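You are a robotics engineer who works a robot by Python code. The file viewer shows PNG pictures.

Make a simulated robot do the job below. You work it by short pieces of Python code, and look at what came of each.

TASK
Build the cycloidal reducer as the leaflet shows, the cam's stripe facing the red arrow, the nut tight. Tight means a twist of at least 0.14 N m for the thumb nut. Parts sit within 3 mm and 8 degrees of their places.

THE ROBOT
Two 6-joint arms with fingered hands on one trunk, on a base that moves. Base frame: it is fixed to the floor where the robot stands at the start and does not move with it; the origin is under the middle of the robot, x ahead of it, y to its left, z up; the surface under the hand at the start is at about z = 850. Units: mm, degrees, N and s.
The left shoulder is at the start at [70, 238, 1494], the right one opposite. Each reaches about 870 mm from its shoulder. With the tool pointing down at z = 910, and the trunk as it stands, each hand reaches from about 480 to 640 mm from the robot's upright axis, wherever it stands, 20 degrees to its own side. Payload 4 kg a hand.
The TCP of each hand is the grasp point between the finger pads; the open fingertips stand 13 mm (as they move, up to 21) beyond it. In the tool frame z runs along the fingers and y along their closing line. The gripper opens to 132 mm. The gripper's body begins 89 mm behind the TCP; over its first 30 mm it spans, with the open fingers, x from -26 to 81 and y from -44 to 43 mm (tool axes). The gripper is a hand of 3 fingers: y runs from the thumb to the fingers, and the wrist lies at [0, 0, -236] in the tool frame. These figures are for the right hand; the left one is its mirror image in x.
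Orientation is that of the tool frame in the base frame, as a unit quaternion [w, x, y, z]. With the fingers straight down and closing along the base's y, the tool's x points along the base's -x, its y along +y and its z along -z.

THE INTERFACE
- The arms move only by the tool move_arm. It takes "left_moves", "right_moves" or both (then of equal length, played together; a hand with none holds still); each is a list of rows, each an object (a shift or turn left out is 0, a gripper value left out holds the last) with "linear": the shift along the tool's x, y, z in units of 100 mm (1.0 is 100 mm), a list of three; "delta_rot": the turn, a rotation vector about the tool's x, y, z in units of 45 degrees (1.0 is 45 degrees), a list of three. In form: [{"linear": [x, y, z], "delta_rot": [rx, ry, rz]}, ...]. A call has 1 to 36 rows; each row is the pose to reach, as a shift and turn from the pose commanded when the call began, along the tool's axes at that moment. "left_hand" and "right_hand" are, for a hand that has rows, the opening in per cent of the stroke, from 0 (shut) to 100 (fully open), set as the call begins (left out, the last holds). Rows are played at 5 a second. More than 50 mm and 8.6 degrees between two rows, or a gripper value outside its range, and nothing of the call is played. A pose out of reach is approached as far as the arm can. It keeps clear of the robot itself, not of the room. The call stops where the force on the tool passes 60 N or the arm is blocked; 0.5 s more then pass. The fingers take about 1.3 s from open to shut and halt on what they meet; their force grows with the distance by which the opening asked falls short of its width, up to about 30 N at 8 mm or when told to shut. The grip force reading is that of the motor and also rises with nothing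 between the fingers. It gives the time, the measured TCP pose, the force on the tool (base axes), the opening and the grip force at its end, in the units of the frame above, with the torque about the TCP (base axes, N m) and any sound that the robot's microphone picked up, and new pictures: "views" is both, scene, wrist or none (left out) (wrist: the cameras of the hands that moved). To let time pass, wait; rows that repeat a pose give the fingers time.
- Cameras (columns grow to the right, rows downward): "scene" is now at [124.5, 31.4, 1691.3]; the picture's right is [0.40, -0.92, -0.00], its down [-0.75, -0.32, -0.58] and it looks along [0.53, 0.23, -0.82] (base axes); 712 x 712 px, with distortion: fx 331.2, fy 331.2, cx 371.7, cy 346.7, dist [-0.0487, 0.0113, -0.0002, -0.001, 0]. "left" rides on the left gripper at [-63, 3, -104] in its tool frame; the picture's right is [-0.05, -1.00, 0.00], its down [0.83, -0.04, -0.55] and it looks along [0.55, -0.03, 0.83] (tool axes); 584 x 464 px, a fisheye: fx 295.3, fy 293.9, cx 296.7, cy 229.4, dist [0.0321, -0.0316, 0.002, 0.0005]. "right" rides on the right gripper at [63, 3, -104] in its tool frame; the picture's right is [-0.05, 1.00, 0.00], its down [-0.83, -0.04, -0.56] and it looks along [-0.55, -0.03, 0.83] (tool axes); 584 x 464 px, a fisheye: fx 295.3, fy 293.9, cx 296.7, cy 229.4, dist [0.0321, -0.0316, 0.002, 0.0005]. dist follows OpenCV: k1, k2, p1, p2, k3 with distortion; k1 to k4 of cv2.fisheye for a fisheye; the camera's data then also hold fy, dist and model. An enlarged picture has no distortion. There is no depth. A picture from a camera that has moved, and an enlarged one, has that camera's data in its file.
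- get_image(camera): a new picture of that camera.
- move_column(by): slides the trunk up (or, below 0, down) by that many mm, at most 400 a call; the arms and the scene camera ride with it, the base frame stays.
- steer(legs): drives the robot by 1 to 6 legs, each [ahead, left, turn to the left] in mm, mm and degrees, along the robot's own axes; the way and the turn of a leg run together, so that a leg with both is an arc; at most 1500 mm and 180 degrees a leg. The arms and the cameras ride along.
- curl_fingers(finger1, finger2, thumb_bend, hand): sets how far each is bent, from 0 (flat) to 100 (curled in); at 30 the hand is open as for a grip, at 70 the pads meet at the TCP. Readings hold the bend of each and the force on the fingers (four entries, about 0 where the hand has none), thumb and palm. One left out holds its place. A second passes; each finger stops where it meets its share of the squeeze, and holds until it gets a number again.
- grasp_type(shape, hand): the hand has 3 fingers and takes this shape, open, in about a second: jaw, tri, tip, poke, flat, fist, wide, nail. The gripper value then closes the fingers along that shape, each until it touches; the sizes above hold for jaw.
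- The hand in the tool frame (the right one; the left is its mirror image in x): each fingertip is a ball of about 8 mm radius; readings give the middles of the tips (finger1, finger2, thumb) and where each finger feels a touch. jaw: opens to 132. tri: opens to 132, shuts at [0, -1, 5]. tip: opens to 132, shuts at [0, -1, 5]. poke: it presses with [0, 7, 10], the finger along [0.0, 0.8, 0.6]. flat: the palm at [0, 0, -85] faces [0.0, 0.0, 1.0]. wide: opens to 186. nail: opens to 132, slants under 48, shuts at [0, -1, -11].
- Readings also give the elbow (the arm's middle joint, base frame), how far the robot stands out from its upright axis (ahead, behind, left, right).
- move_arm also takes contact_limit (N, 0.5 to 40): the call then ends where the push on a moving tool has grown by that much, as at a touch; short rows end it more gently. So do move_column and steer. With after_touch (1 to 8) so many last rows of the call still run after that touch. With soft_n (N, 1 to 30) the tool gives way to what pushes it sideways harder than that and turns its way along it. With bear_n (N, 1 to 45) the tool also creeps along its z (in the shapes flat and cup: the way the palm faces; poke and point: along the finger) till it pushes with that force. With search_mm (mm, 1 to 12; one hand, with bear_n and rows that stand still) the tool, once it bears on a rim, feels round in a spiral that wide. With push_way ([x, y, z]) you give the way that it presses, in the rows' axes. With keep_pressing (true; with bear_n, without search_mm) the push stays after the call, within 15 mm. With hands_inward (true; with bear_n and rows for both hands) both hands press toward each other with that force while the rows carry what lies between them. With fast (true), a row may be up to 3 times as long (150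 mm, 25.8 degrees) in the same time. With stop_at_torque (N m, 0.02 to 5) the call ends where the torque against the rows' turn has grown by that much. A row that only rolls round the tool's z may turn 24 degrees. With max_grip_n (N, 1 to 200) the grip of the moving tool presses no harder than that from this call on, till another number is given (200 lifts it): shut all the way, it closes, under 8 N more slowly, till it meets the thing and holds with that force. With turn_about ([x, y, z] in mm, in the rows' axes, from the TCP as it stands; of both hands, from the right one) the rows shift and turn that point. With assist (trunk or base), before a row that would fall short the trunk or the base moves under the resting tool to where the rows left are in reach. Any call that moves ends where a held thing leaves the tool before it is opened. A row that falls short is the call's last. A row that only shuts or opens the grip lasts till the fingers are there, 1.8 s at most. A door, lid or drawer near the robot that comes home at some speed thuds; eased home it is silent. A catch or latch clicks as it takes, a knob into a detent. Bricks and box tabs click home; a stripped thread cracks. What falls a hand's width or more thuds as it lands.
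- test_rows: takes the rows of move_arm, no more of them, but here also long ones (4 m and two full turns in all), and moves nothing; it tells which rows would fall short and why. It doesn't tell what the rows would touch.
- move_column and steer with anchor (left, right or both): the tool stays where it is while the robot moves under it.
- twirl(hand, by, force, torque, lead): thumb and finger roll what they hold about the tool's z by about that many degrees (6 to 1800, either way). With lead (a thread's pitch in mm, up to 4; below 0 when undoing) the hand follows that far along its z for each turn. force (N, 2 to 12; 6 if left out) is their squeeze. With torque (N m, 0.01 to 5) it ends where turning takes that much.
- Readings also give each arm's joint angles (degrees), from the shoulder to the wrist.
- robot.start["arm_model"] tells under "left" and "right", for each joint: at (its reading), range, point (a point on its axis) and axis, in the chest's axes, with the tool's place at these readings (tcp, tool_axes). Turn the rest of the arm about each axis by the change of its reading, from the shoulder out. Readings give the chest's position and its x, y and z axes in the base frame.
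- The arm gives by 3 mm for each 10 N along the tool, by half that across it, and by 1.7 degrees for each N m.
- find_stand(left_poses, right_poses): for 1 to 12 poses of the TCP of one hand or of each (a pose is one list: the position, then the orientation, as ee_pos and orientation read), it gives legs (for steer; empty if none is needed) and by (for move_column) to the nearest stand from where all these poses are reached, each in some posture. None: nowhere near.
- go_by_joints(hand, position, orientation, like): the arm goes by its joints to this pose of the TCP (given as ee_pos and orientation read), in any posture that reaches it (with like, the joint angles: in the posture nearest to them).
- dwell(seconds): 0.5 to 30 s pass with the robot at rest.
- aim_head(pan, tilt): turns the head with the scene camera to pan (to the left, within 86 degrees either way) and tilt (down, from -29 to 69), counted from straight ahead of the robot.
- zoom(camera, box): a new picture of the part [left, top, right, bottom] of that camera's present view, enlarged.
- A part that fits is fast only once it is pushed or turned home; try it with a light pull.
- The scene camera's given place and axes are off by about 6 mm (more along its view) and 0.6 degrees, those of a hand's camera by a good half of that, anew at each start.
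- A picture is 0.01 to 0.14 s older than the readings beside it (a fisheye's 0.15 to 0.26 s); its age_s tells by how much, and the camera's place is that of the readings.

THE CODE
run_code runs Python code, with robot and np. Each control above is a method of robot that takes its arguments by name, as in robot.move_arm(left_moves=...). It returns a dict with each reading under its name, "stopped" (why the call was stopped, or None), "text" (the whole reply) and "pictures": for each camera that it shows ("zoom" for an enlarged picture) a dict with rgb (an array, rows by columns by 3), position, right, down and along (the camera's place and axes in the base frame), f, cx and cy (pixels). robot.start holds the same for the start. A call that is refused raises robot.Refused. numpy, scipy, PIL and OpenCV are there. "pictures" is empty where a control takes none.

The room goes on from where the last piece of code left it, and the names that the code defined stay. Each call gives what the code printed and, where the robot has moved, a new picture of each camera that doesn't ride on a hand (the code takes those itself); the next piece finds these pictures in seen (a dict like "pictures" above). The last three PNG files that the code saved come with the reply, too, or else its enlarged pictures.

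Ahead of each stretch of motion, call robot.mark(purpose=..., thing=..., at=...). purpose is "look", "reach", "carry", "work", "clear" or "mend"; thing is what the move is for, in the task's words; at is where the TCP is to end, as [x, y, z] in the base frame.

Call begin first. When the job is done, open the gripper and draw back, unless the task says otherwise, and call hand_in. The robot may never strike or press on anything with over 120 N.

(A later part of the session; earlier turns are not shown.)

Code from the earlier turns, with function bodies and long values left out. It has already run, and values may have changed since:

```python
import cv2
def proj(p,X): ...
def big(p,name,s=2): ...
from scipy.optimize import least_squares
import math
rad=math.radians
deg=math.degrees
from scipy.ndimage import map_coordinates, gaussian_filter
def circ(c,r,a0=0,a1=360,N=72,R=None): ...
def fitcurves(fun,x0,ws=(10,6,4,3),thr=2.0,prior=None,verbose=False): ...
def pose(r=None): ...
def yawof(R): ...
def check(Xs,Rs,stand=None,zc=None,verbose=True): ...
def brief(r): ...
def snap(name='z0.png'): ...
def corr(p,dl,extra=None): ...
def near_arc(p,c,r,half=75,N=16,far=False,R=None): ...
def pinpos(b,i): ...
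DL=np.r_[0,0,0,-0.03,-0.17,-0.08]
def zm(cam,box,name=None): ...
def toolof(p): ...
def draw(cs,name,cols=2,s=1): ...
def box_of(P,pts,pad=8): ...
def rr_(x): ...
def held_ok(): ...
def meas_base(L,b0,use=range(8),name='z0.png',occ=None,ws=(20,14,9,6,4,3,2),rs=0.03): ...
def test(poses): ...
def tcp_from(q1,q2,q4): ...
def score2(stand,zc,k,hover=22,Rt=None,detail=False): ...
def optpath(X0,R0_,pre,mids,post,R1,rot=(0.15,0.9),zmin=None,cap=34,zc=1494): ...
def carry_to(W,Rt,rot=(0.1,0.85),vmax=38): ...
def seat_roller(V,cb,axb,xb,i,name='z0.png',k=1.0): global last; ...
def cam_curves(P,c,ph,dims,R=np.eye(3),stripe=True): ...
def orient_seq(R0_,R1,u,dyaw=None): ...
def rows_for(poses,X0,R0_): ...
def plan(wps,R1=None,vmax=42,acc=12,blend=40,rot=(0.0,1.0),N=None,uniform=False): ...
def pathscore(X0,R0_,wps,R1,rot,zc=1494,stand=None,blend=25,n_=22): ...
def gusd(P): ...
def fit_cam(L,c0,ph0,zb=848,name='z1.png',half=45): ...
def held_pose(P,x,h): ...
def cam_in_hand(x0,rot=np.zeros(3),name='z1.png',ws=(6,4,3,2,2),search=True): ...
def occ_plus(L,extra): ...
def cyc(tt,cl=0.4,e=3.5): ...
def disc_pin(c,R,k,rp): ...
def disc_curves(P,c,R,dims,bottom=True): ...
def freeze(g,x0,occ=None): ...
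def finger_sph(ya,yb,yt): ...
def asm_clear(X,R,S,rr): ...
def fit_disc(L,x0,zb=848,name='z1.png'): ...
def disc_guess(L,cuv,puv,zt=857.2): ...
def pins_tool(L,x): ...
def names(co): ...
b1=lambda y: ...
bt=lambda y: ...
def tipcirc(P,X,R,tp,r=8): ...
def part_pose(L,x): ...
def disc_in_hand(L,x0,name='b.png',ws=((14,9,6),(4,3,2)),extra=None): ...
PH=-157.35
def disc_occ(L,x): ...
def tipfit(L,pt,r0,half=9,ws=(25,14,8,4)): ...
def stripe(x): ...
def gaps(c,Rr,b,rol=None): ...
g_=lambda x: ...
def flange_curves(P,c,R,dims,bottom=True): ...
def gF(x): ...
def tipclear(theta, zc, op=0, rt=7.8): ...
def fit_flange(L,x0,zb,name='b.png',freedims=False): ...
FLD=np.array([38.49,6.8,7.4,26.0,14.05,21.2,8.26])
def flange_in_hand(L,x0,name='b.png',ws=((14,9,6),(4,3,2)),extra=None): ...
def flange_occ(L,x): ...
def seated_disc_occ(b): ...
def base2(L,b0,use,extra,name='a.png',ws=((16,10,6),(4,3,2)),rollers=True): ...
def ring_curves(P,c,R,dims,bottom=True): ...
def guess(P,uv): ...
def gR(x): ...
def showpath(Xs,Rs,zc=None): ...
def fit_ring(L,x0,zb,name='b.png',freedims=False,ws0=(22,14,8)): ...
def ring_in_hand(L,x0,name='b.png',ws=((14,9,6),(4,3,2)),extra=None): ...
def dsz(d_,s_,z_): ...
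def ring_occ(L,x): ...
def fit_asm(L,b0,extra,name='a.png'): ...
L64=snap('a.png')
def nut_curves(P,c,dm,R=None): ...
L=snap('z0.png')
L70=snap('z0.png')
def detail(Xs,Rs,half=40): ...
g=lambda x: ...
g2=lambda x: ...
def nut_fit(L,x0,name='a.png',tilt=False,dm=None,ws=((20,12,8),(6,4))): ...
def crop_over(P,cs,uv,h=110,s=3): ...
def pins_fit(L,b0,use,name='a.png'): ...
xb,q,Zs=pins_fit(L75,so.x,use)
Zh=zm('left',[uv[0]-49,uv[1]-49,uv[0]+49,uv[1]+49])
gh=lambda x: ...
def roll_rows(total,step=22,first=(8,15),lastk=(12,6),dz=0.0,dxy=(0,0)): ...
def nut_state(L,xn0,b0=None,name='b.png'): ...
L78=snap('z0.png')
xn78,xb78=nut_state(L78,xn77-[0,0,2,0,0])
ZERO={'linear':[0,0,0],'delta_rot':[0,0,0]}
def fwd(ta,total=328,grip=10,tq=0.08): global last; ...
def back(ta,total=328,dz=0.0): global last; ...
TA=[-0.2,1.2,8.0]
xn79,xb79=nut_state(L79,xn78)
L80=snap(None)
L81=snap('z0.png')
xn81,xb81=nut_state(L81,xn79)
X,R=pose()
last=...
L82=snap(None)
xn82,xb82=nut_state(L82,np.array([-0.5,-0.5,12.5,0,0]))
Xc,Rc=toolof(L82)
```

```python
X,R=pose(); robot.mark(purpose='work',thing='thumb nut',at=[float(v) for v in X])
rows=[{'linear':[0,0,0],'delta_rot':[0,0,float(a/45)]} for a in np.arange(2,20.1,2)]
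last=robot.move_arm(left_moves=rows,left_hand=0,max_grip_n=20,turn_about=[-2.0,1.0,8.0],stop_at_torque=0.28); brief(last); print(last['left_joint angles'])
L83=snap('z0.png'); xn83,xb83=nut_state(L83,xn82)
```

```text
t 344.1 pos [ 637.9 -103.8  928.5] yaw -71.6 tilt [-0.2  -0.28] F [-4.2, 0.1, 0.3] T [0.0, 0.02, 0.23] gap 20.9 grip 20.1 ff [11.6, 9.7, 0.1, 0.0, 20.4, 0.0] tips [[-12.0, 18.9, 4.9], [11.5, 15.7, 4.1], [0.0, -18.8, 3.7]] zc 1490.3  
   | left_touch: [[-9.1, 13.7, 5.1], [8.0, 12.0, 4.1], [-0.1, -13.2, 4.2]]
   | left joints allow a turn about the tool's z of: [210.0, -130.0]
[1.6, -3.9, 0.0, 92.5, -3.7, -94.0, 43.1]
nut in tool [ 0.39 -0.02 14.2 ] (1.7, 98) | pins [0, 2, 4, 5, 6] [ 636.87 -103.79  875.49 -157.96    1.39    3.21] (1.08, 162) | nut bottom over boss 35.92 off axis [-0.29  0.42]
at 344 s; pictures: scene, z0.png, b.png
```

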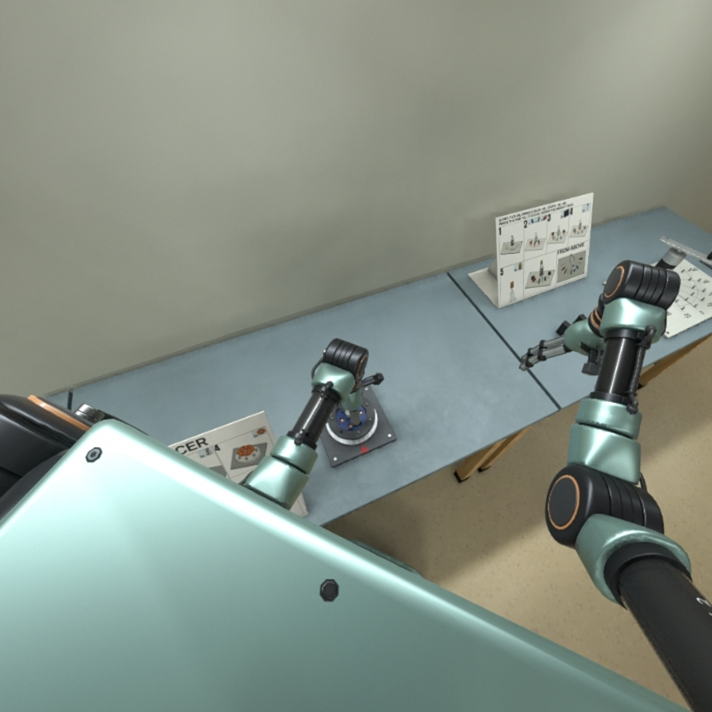

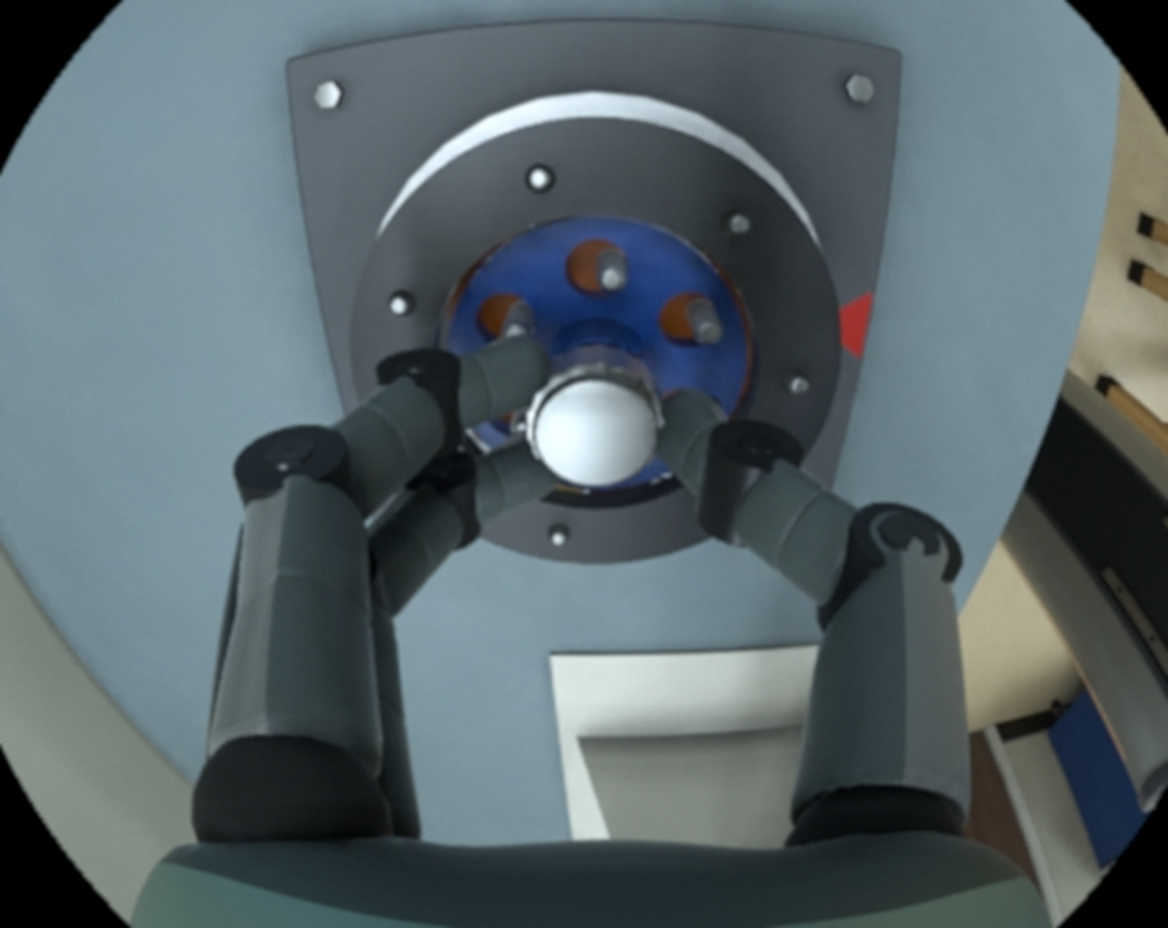

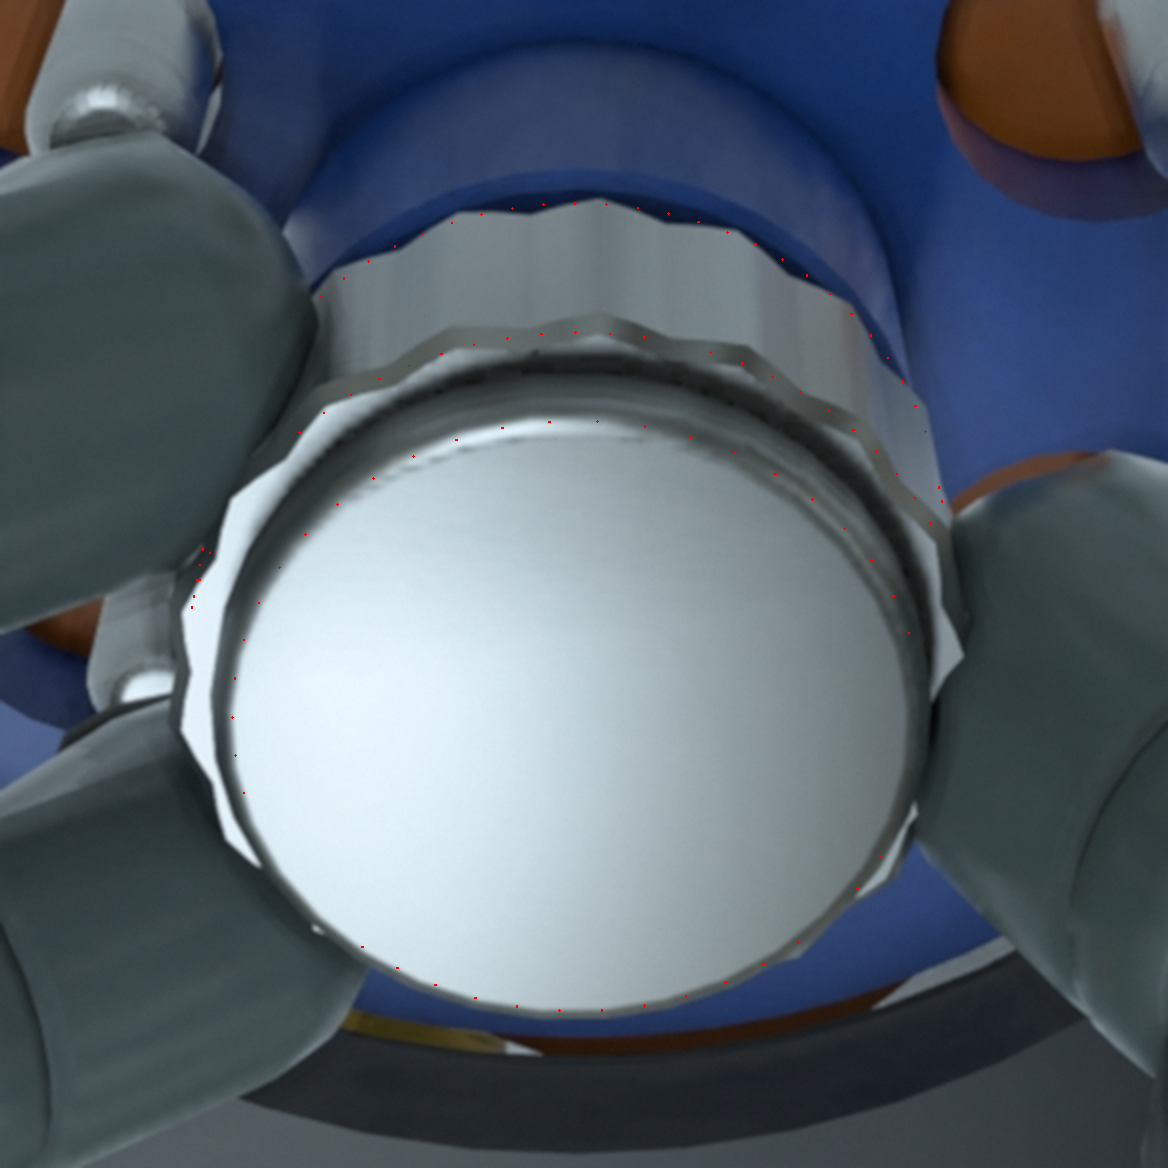

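```python
last=robot.dwell(seconds=0.5); brief(last)
L84=snap(None); P0=corr(L84,DL)
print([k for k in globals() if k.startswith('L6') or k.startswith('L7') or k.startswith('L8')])
print(FLD if 'FLD' in globals() else None)
Z84=zm('left',[200,80,400,280],'a.png')
Z84b=zm('left',box_of(P0,circ(np.r_[xb83[:2],xb83[2]+25],38),2),'b.png')
```

```text
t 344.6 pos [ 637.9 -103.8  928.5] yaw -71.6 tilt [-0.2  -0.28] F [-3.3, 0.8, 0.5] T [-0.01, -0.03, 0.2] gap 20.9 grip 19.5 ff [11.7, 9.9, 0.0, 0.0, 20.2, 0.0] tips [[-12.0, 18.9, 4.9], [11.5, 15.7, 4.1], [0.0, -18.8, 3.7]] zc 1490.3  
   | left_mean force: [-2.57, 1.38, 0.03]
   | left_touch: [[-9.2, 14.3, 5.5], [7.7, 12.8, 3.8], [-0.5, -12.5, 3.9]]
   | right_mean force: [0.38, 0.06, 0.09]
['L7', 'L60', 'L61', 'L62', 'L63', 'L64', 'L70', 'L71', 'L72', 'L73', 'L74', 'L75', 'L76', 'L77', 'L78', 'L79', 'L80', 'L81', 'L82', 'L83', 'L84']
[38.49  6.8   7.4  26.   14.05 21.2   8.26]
at 345 s; pictures: scene, a.png, b.png
```

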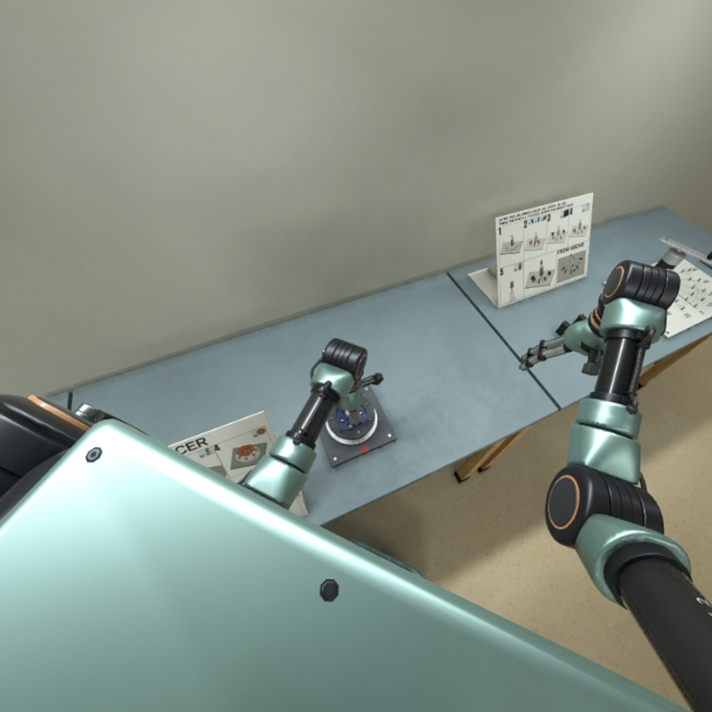

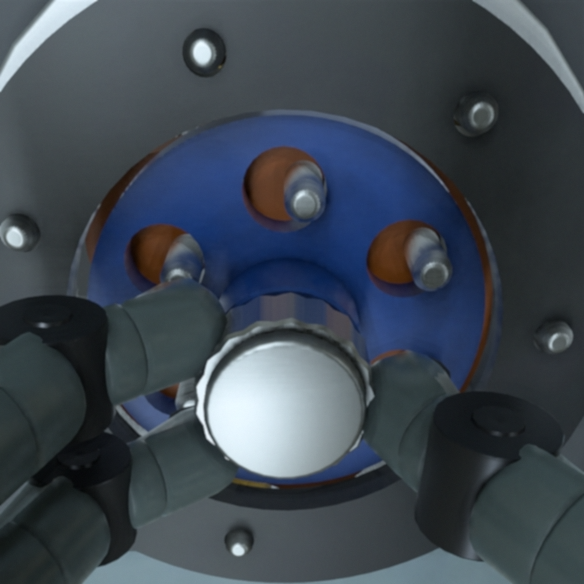

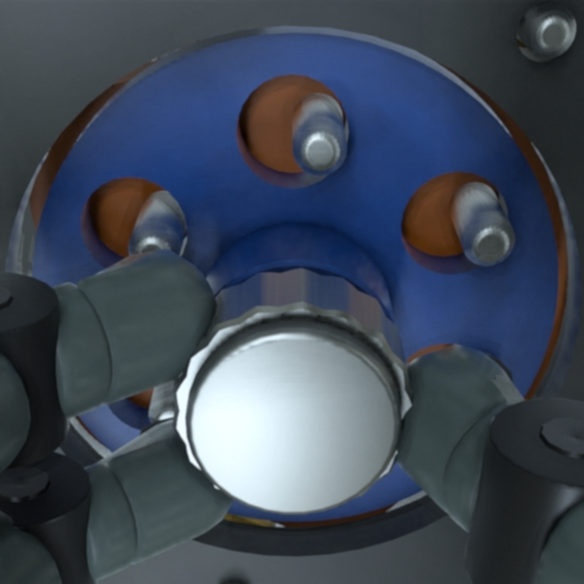

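```python
def disc_state(L,b0,zoomed=False,name=None,gap=None):
    """ring pins and disc pins in one picture -> disc offset from the axis"""
    P0=corr(L,DL); Xc,Rc=toolof(L)
    src=lambda X:(corr(zm('left',np.r_[proj(P0,X)-49,proj(P0,X)+49]),DL) if zoomed else P0)
    def tip(X,r):
        P=src(X); best=None; sc=1 if zoomed else 1/6
        for dx in (-0.8,0,0.8):
            for dy in (-0.8,0,0.8):
                g=lambda x:[(P,circ([x[0],x[1],X[2]],r,N=20))]
                x,q=fitcurves(g,X[:2]+[dx,dy],ws=((8,5,4) if zoomed else (2,1.5)),thr=0.5)
                s=q[0]+0.05*(20-q[1])+0.15*sc*np.linalg.norm(x-X[:2])
                if best is None or s<best[0]: best=(s,x,P)
        return best[1],best[2]
    return tip
# disc pin model: 6 pins on R26 about the disc centre (3 mm towards the arrow), phase 52.3 deg
def dpin(b,e,ph,i): a=rad(ph+60*i); return np.array([b[0]+e[0]+26*math.cos(a),b[1]+e[1]+26*math.sin(a),b[2]+25.5])
e0=3*np.array([math.cos(rad(PH)),math.sin(rad(PH))])
def holes_pins(P,b,idx,name,s=2):
    # flange holes (top edge) and disc pin tips in one zoom; returns pin minus hole offsets
    def gh(x): return [(P,near_arc(P,np.array([x[0]+26*math.cos(rad(x[2]+60*i)),x[1]+26*math.sin(rad(x[2]+60*i)),x[3]]),x[4],110,24)) for i in idx]
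    xh,q=fitcurves(gh,[b[0],b[1],52.3,b[2]+17,6.6],ws=(12,8,5,3),thr=1.0,prior=lambda x:[(x[3]-b[2]-17)*20,(x[4]-6.6)*2])
    bb=np.r_[xh[:2],xh[3]-17]
    def gp(x): return [(P,circ(dpin(bb,x[:2],x[2],i),x[3],N=20)) for i in idx]
    xp,q2=fitcurves(gp,[e0[0],e0[1],xh[2],1.8],ws=(10,6,4,3),thr=1.0,prior=lambda x:[(x[3]-1.8)*10])
    draw(gh(xh)+gp(xp),name,1,s)
    c=bb[:2]+xp[:2]
    print('flange',xh,q,'disc',xp,q2,'| disc centre from pin-ring centre',c-b[:2],'dir %.1f len %.2f'%(deg(math.atan2(*(c-b[:2])[::-1])),np.linalg.norm(c-b[:2])),'| from flange dir %.1f len %.2f'%(deg(math.atan2(xp[1],xp[0])),np.linalg.norm(xp[:2])))
    return xh,xp
xb84,q,_=pins_fit(L84,xb83[:4],[0,2,4,5,6],name=None); print(xb84,q)
print([np.round(proj(corr(Z84b,DL),dpin(xb84,e0,52.3,i))) for i in range(6)])
print([np.round(proj(corr(Zh,DL),dpin(xb,e0,52.3,i))) for i in range(6)])
r1=holes_pins(corr(Zh,DL),xb,[5,0,1],'a.png')
r2=holes_pins(corr(Z84b,DL),xb84,[3,4,5],'b.png')
```

```text
[ 636.89 -103.85  875.65 -157.4     1.4     3.22] (0.8, 162)
[array([163., 416.]), array([315., 486.]), array([467., 411.]), array([482., 243.]), array([313., 148.]), array([146., 249.])]
[array([279.,  22.]), array([ 34., 162.]), array([ 54., 413.]), array([276., 525.]), array([500., 417.]), array([522., 168.])]
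flange [ 639.17 -107.05   52.27  894.76    7.42] (0.17, 39) disc [-3.35 -1.67 53.13  1.83] (0.81, 61) | disc centre from pin-ring centre [-3.84 -1.78] dir -155.1 len 4.24 | from flange dir -153.6 len 3.74
flange [ 636.42 -103.61   52.27  892.67    7.46] (0.27, 74) disc [-1.53 -1.17 48.27  2.03] (1.56, 61) | disc centre from pin-ring centre [-1.99 -0.94] dir -154.8 len 2.20 | from flange dir -142.4 len 1.93
at 345 s; pictures: a.png, b.png
```

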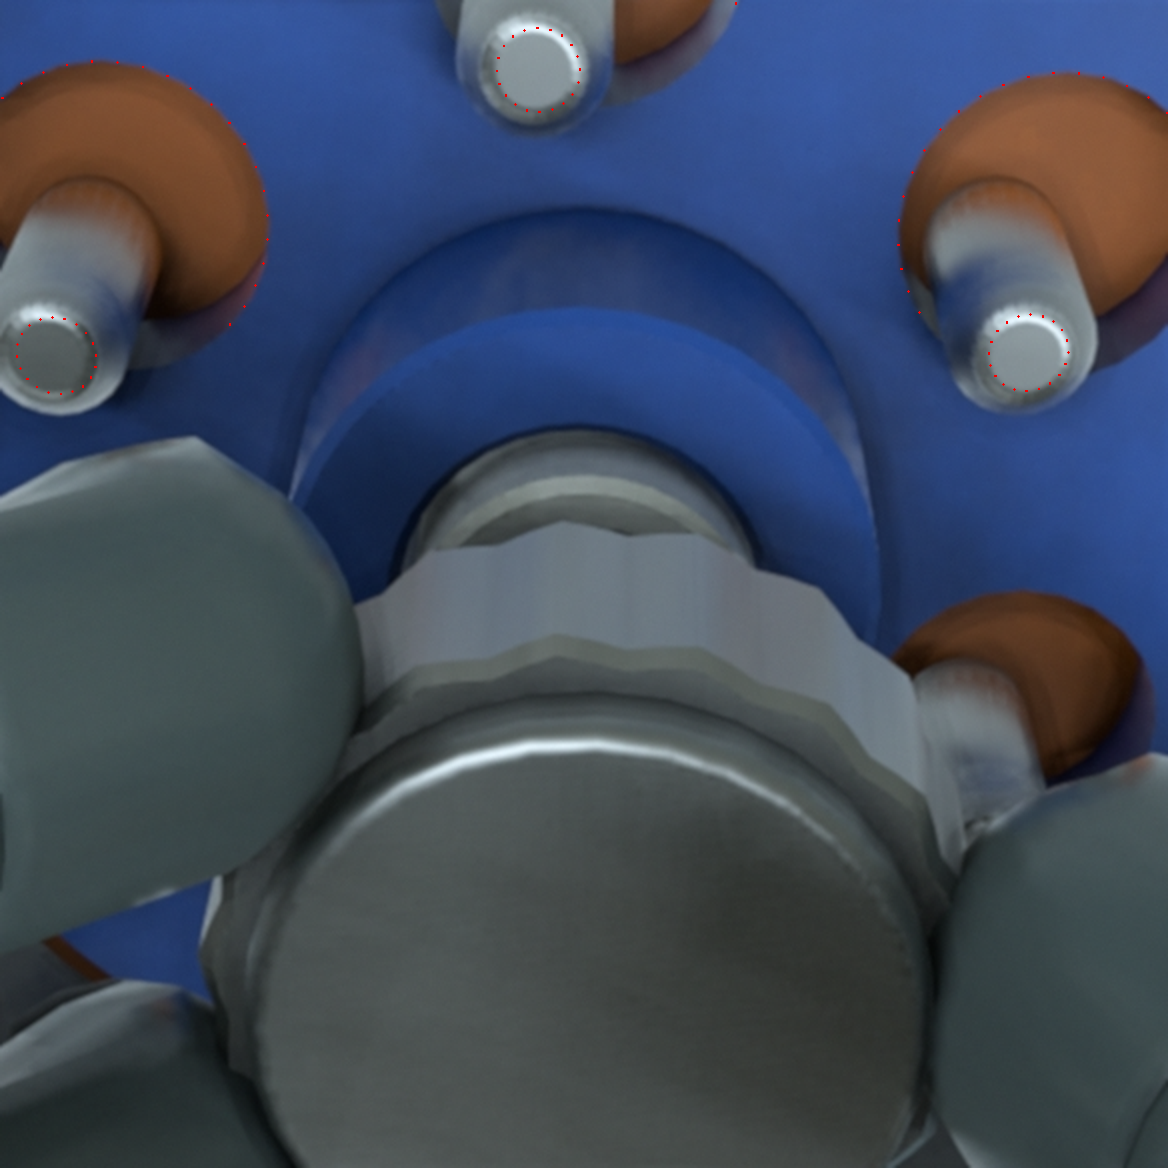

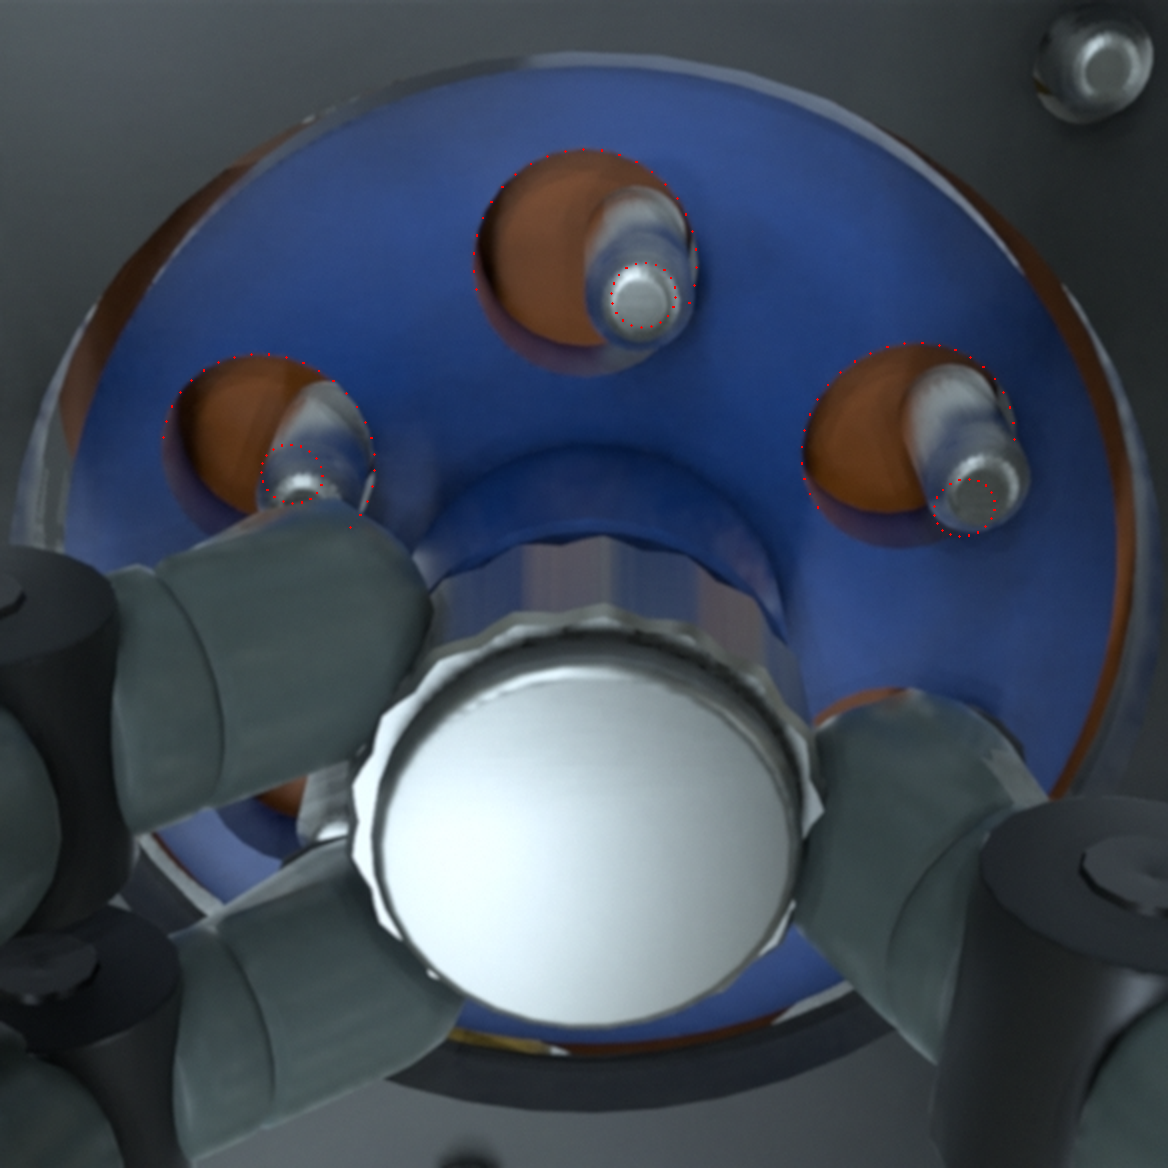

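```python
def pin_xy(P,bb,i,e=None):
    e=np.array([-3.2,-1.5]) if e is None else e
    X=dpin(bb,e,52.8,i); x,q=fitcurves(lambda x:[(P,circ([x[0],x[1],X[2]],x[2],N=24))],np.r_[X[:2],1.9],ws=(8,5,4,3),thr=1.0,prior=lambda x:[(x[2]-1.9)*5])
    a=rad(52.27+60*i); h=bb[:2]+26*np.array([math.cos(a),math.sin(a)]); d=x[:2]-h
    return np.round(d,2),round(deg(math.atan2(d[1],d[0])),1),round(x[2],2),q
print('before',[pin_xy(corr(Zh,DL),np.r_[r1[0][:2],r1[0][3]-17],i) for i in (5,0,1)])
print('after ',[pin_xy(corr(Z84b,DL),np.r_[r2[0][:2],r2[0][3]-17],i) for i in (3,4)])
Pr=robot.get_image(camera='right')['pictures']['right']; big(Pr,'z0.png'); print(Pr['position'],proj(Pr,[638.7,-105.3,912]))
```

```text
before [(array([-3.32, -1.27]), -159.0, np.float64(1.83), (0.32, 25)), (array([-3.64, -1.22]), -161.5, np.float64(1.83), (0.36, 25)), (array([-4.14, -1.93]), -155.0, np.float64(2.01), (0.86, 25))]
after  [(array([-3.88, -1.06]), -164.8, np.float64(2.22), (0.79, 25)), (array([-3.01, -1.28]), -157.0, np.float64(1.82), (0.52, 25))]
[ 560.5 -507.7 1239.1] [574.94  31.98]
at 345 s; pictures: z0.png
```

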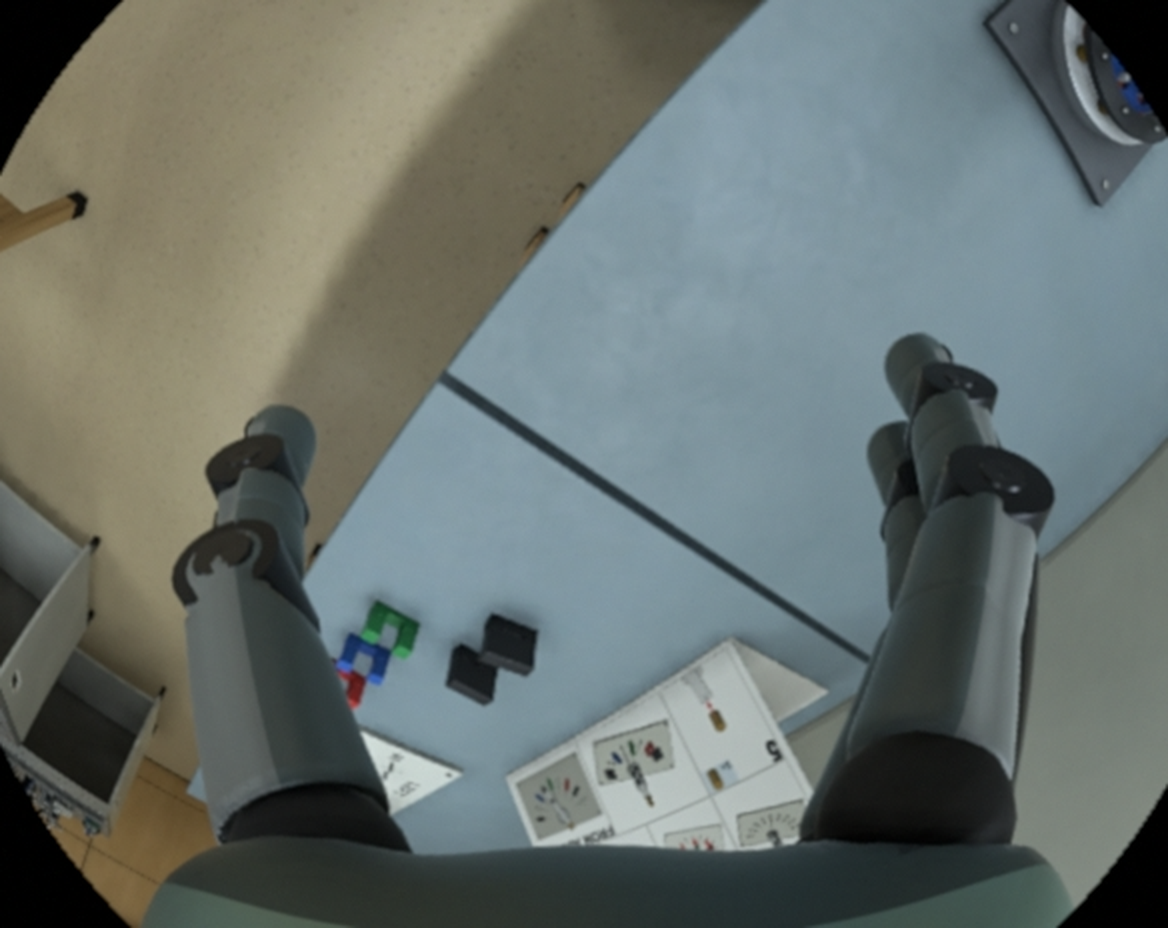

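```python
X,R=pose(); Xe=X+np.array([-10,5,150.])
poses=[(X+np.array(d),R) for d in ([0,0,0.2],[0,0,1.5],[0,0,7],[0,0,20],[0,0,42],[-2,1,72],[-5,2.5,104],[-8,4,130],[-9.5,4.8,145],[-10,5,150])]
print(check([p[0] for p in poses],[p[1] for p in poses]))
rows=rows_for(poses,X,R); r=robot.test_rows(left_moves=rows); print(r['text'][:120])
assert r['text'].startswith('every row')
robot.mark(purpose='clear',thing='thumb nut',at=[float(v) for v in Xe])
last=robot.move_arm(left_moves=rows,left_hand=100); brief(last)
L85=snap(None); P0=corr(L85,DL)
Z85=zm('left',box_of(P0,circ([637,-104,895],85),2),'a.png')
Zs85=zm('scene',[300,375,410,485],'b.png')
```

```text
rows 10 clear 75 (12, array([ 638., -104.,  929.])) joint margin -6.0 q end [   6.   -6.    0.  115.   -7. -121.   40.] min elbow 92 max dq 5.8
(np.float64(74.89385984141536), np.float64(-6.010744839596228))
left hand would fall short: row 8, 9, 10 (row 8: joint 5 at its end (1 is at the shoulder); short by 10.0 mm and 0.0 deg
Traceback (most recent call last):
  File "code196", line 5, in <module>
    assert r['text'].startswith('every row')
           ~~~~~~~~~~~~~~~~~~~~^^^^^^^^^^^^^
AssertionError
at 345 s; pictures: scene
```

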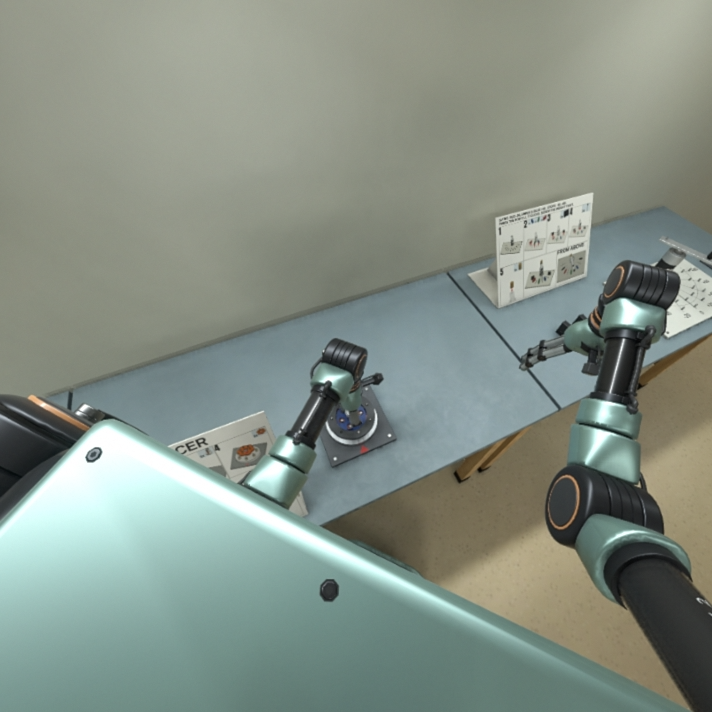

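```python
X,R=pose(); Xe=X+np.array([28,45,125.])
poses=[(X+np.array(d),R) for d in ([0,0,0.2],[0,0,1.5],[0,0,7],[0,0,20],[1,2,42],[6,10,68],[14,23,93],[22,36,112],[26.5,43,122],[28,45,125])]
cl,mm=check([p[0] for p in poses],[p[1] for p in poses])
rows=rows_for(poses,X,R); r=robot.test_rows(left_moves=rows); print(r['text'][:120])
assert r['text'].startswith('every row') and cl>30
robot.mark(purpose='clear',thing='thumb nut',at=[float(v) for v in Xe])
last=robot.move_arm(left_moves=rows,left_hand=100); brief(last)
L85=snap(None); P0=corr(L85,DL)
Z85=zm('left',box_of(P0,circ([637,-104,895],85),2),'a.png')
Zs85=zm('scene',[300,375,410,485],'b.png')
```

```text
rows 10 clear 61 (14, array([ 666.,  -59., 1054.])) joint margin -0.8 q end [   7.    7.    0.  109.    8. -116.   46.] min elbow 92 max dq 4.7
every row is in reach
left fingertips at the last pose, as now bent (base frame): [[687.0, -67.0, 1048.0], [677.0, -45.0
t 348.8 pos [ 666.5  -61.5 1050.5] yaw -72.0 tilt [ 0.4  -0.43] F [-0.5, -1.7, 0.9] T [-0.01, -0.03, 0.01] gap 131.8 grip 0.1 ff [0.0, 0.0, 0.0, 0.1, 0.0, 0.0] tips [[-12.0, 73.4, 5.2], [12.6, 72.9, 5.5], [0.3, -74.4, 4.5]] zc 1491.9  
   | left joints allow a turn about the tool's z of: [0.0, 0.0]
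at 349 s; pictures: scene, a.png, b.png
```

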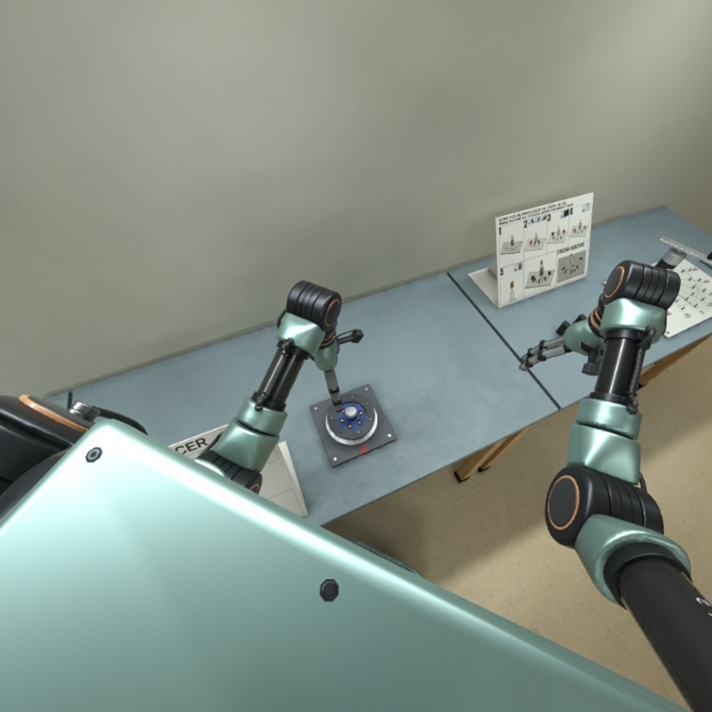

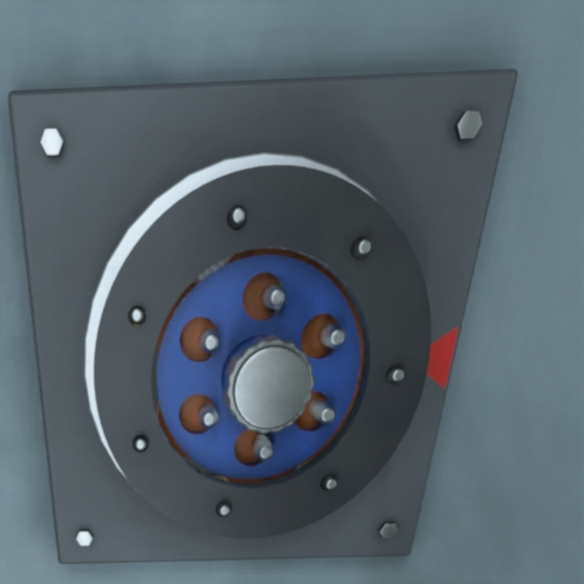

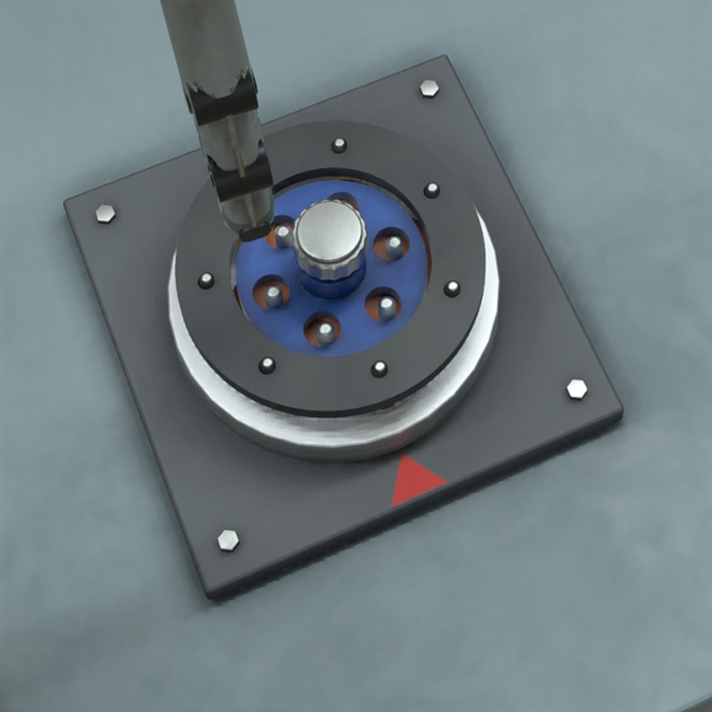

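```python
last=robot.dwell(seconds=0.5); brief(last)
L86=snap(None); P0=corr(L86,DL)
uv=proj(P0,[637,-104,900]); Z86=zm('left',[uv[0]-62,uv[1]-62,uv[0]+62,uv[1]+62],'z0.png'); P=corr(Z86,DL)
im=gaussian_filter(np.asarray(Z86['rgb']).astype(float).min(-1),2.5)
def blob(X,w=16):
    u,v=proj(P,X); u0,v0=int(u),int(v); sub=im[v0-w:v0+w+1,u0-w:u0+w+1]; wgt=np.clip(sub-(sub.max()*0.6+np.median(sub)*0.4),0,None)
    jj,ii=np.meshgrid(np.arange(-w,w+1),np.arange(-w,w+1)); return np.array([u0+(wgt*jj).sum()/wgt.sum(),v0+(wgt*ii).sum()/wgt.sum()])
b=np.array([637,-104,877.5,PH])
for it in range(2):
    ob=[blob(pinpos(b,i)+[0,0,28.1]) for i in range(7)]
    so=least_squares(lambda x:np.concatenate([proj(P,pinpos(x,i)+[0,0,28.1])-ob[i] for i in range(7)]),b,loss='soft_l1'); b=so.x
print('ring pins',b,np.round(so.fun,1))
od=[blob(dpin(b,[-3.5,-1.5],52.8,i),10) for i in range(6)]
so=least_squares(lambda x:np.concatenate([proj(P,dpin(b,x[:2],x[2],i))-od[i] for i in range(6)]),[-3.5,-1.5,52.8],loss='soft_l1')
print('disc',so.x,np.round(so.fun,1),'direction %.1f, arrow %.1f'%(deg(math.atan2(so.x[1],so.x[0])),b[3]))
draw([(P,circ(pinpos(b,i)+[0,0,28.1],1.6,N=10)) for i in range(7)]+[(P,circ(dpin(b,so.x[:2],so.x[2],i),1.9,N=10)) for i in range(6)]+[(P,circ(np.r_[b[:2],b[2]+36.5+14.25],12.5,N=40))],'a.png',1,2)
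```

```text
t 349.3 pos [ 666.6  -61.7 1050.6] yaw -72.0 tilt [ 0.4  -0.43] F [-0.1, -0.6, -0.1] T [0.0, -0.02, 0.02] gap 131.8 grip 0.1 ff [0.1, 0.0, 0.0, 0.0, 0.0, 0.1] tips [[-12.0, 73.4, 5.2], [12.6, 72.9, 5.5], [0.3, -74.4, 4.5]] zc 1491.9  
   | left_mean force: [0.37, 0.01, -0.29]
   | right_mean force: [0.59, 0.2, 0.05]
ring pins [ 637.78 -102.76  876.29 -157.37] [ 1.2  0.1  0.4 -0.2 -0.2 -1.1 -0.4 -0.7 -0.6  0.1 -0.6  0.8  0.5  0.4]
disc [-3.5  -1.12 53.08] [-1.5 -0.9  0.4 -3.7  1.5  1.5  1.1 -0.3 -0.3  4.3 -1.6  0.1] direction -162.2, arrow -157.4
at 349 s; pictures: scene, z0.png, a.png
```

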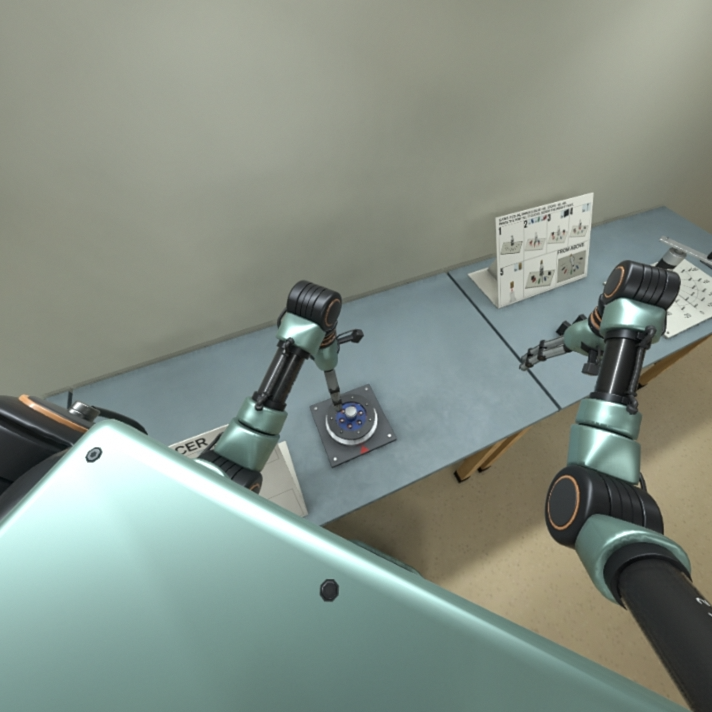

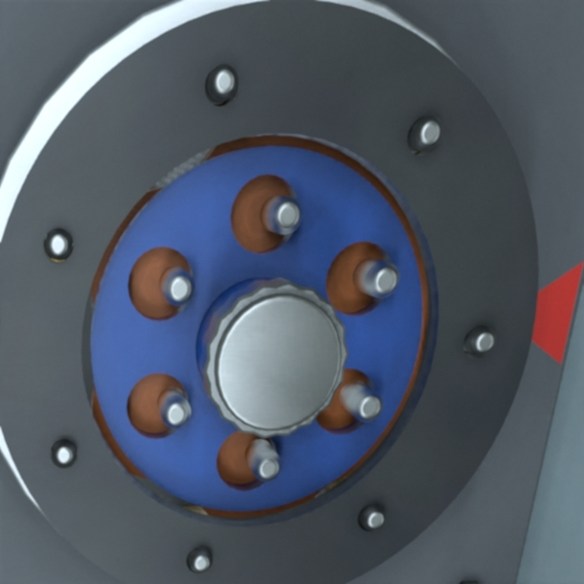

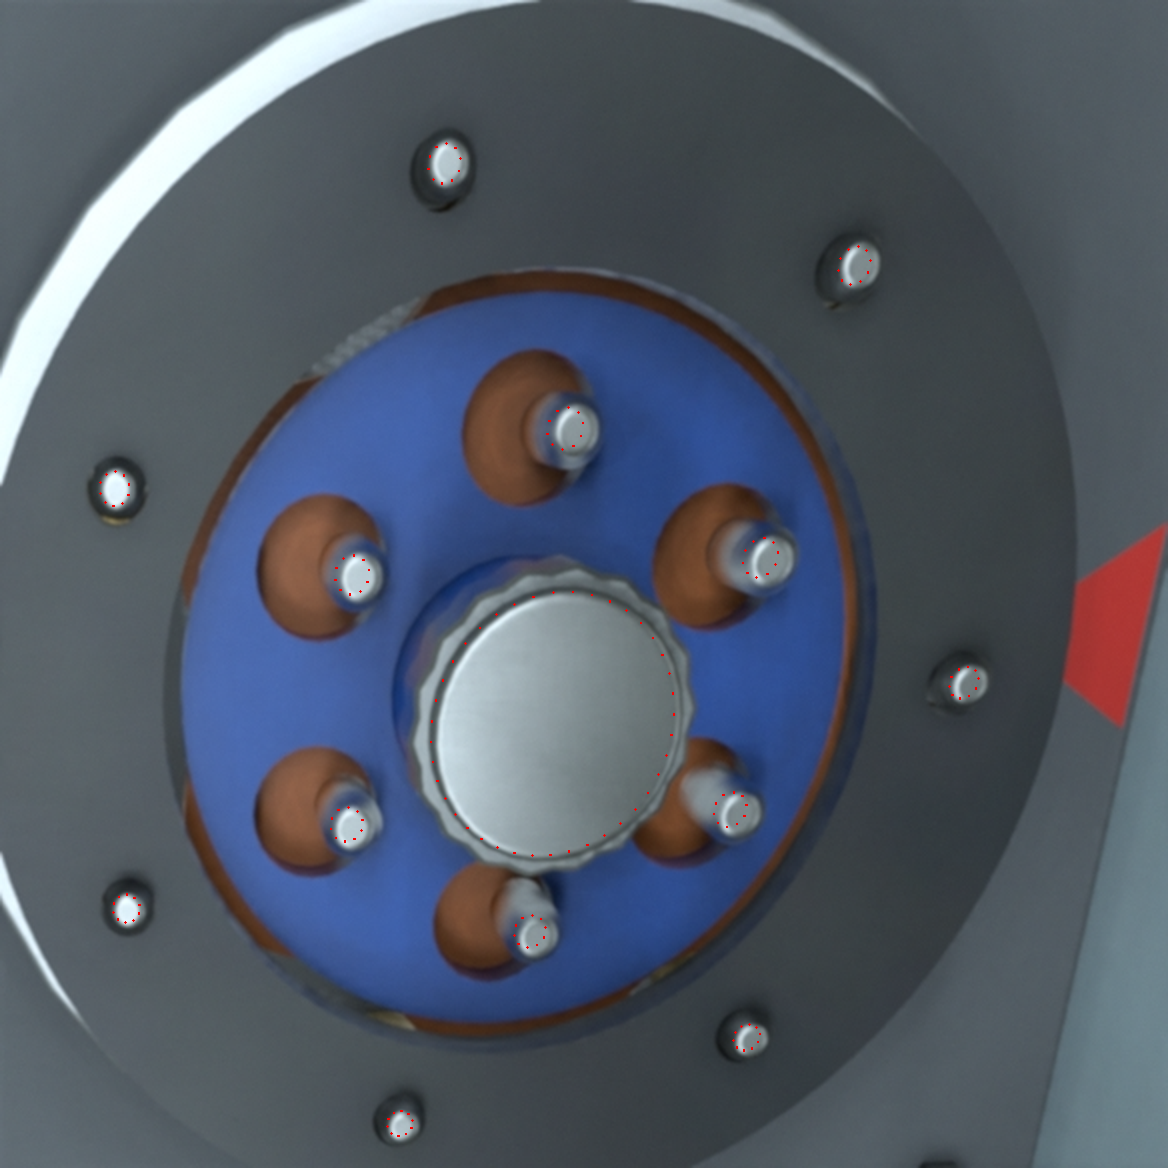

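```python
def disc_dir(Pic,b0,dl=True,skip=(),skipr=()):
    P=corr(Pic,DL) if dl else corr(Pic,np.zeros(6))
    sc=np.linalg.norm(proj(P,pinpos(b0,0)+[0,0,28])-proj(P,pinpos(b0,1)+[0,0,28]))/43.4
    k=max(1,int(round(8/sc))); A=np.asarray(Pic['rgb']).astype(np.float32).min(-1); A=cv2.resize(A,None,fx=k,fy=k,interpolation=cv2.INTER_CUBIC); A=gaussian_filter(A,0.35*sc*k)
    def blob(X,wmm):
        w=int(wmm*sc*k); u,v=(proj(P,X)+0.5)*k-0.5; u0,v0=int(round(u)),int(round(v)); sub=A[v0-w:v0+w+1,u0-w:u0+w+1]
        jj,ii=np.meshgrid(np.arange(-w,w+1),np.arange(-w,w+1)); m=jj**2+ii**2<=w*w
        wgt=np.clip(sub-(sub[m].max()*0.45+np.percentile(sub[m],25)*0.55),0,None)**0.3*m
        return (np.array([u0+(wgt*jj).sum()/wgt.sum(),v0+(wgt*ii).sum()/wgt.sum()])+0.5)/k-0.5
    b=np.array(b0,float); I=[i for i in range(7) if i not in skipr]
    for it in range(4):
        ob={i:blob(pinpos(b,i)+[0,0,28.1],3.5 if it else 5) for i in I}
        b=least_squares(lambda x:np.concatenate([(proj(P,pinpos(x,i)+[0,0,28.1])-ob[i])/sc for i in I]),b,loss='soft_l1',f_scale=0.2).x
    e=np.array([-3.5,-1.4,52.8]); J=[i for i in range(6) if i not in skip]
    for it in range(4):
        od={i:blob(dpin(b,e[:2],e[2],i),2.8) for i in J}
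        so=least_squares(lambda x:np.concatenate([(proj(P,dpin(b,x[:2],x[2],i))-od[i])/sc for i in J]),e,loss='soft_l1',f_scale=0.2); e=so.x
    a=rad(b[3]); al=e[0]*math.cos(a)+e[1]*math.sin(a); ac=-e[0]*math.sin(a)+e[1]*math.cos(a)
    print('px/mm %.1f'%sc,'base',np.round(b,1),'along %.2f across %.2f -> %.1f deg from the arrow'%(al,ac,deg(math.atan2(ac,al))),'disc angle %.2f'%(e[2]-b[3]+PH),'rms %.2f'%np.sqrt((so.fun**2).mean()))
import cv2
for nm,Pic,b0,sk,skr in (('L(ring held)',L,[639.5,-103,878.1,PH],(),()),('L64',L64,[639.5,-103,878.1,PH],(),()),('L70',L70,[639.5,-103,878.1,PH],(),()),('L78',L78,xb78[:4],(1,2,3,4),(1,5)),('now raw',L86,b,(),()),('now zoom',Z86,b,(),()),('now Z85',Z85,b,(),())):
    print(nm,end=': ')
    try: disc_dir(Pic,b0,skip=sk,skipr=skr)
    except Exception as ex: print('fail',ex)
Ps=corr(Zs85,np.zeros(6)); pts=np.array([(379,368),(267,364),(206,279),(339,144),(432,189),(452,288)],float); ids=[0,1,2,4,5,6]
bs=least_squares(lambda x:np.concatenate([proj(Ps,pinpos(x,i)+[0,0,28.1])-p for i,p in zip(ids,pts)]),[638,-105,878,PH]).x; print(bs,[np.round(proj(Ps,dpin(bs,[-3.5,-1.4],52.8,i))) for i in range(6)])
print('head camera now',end=': '); disc_dir(Zs85,bs,dl=False,skip=(0,1),skipr=(3,))
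```

```text
L(ring held): px/mm 2.7 base [ 639.8 -103.   877.1 -157.4] along 4.13 across -0.68 -> -9.4 deg from the arrow disc angle 52.39 rms 0.31
L64: px/mm 2.7 base [ 639.8 -103.   877.1 -157.4] along 4.13 across -0.68 -> -9.4 deg from the arrow disc angle 52.40 rms 0.31
L70: px/mm 2.0 base [ 640.  -103.   876.7 -157.3] along 3.98 across -0.51 -> -7.3 deg from the arrow disc angle 52.80 rms 0.21
L78: px/mm 1.7 base [ 639.1 -106.1  876.7 -157.5] along 3.26 across -0.72 -> -12.5 deg from the arrow disc angle 52.86 rms 0.02
now raw: px/mm 1.1 base [ 638.2 -103.   876.2 -157.4] along 3.85 across -0.52 -> -7.7 deg from the arrow disc angle 53.00 rms 0.14
now zoom: fail boolean index did not match indexed array along axis 0; size of axis is 91 but size of corresponding boolean axis is 95
now Z85: px/mm 2.9 base [ 638.1 -102.8  877.  -157.4] along 3.65 across -0.42 -> -6.5 deg from the arrow disc angle 53.12 rms 0.32
[ 630.82  -98.3   869.14 -157.72] [array([284., 233.]), array([274., 293.]), array([326., 330.]), array([387., 304.]), array([395., 243.]), array([343., 208.])]
head camera now: px/mm 2.6 base [ 631.2  -98.4  870.2 -157.6] along 4.01 across -0.54 -> -7.6 deg from the arrow disc angle 53.32 rms 0.32
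at 349 s; pictures: none, as the robot has not moved
```

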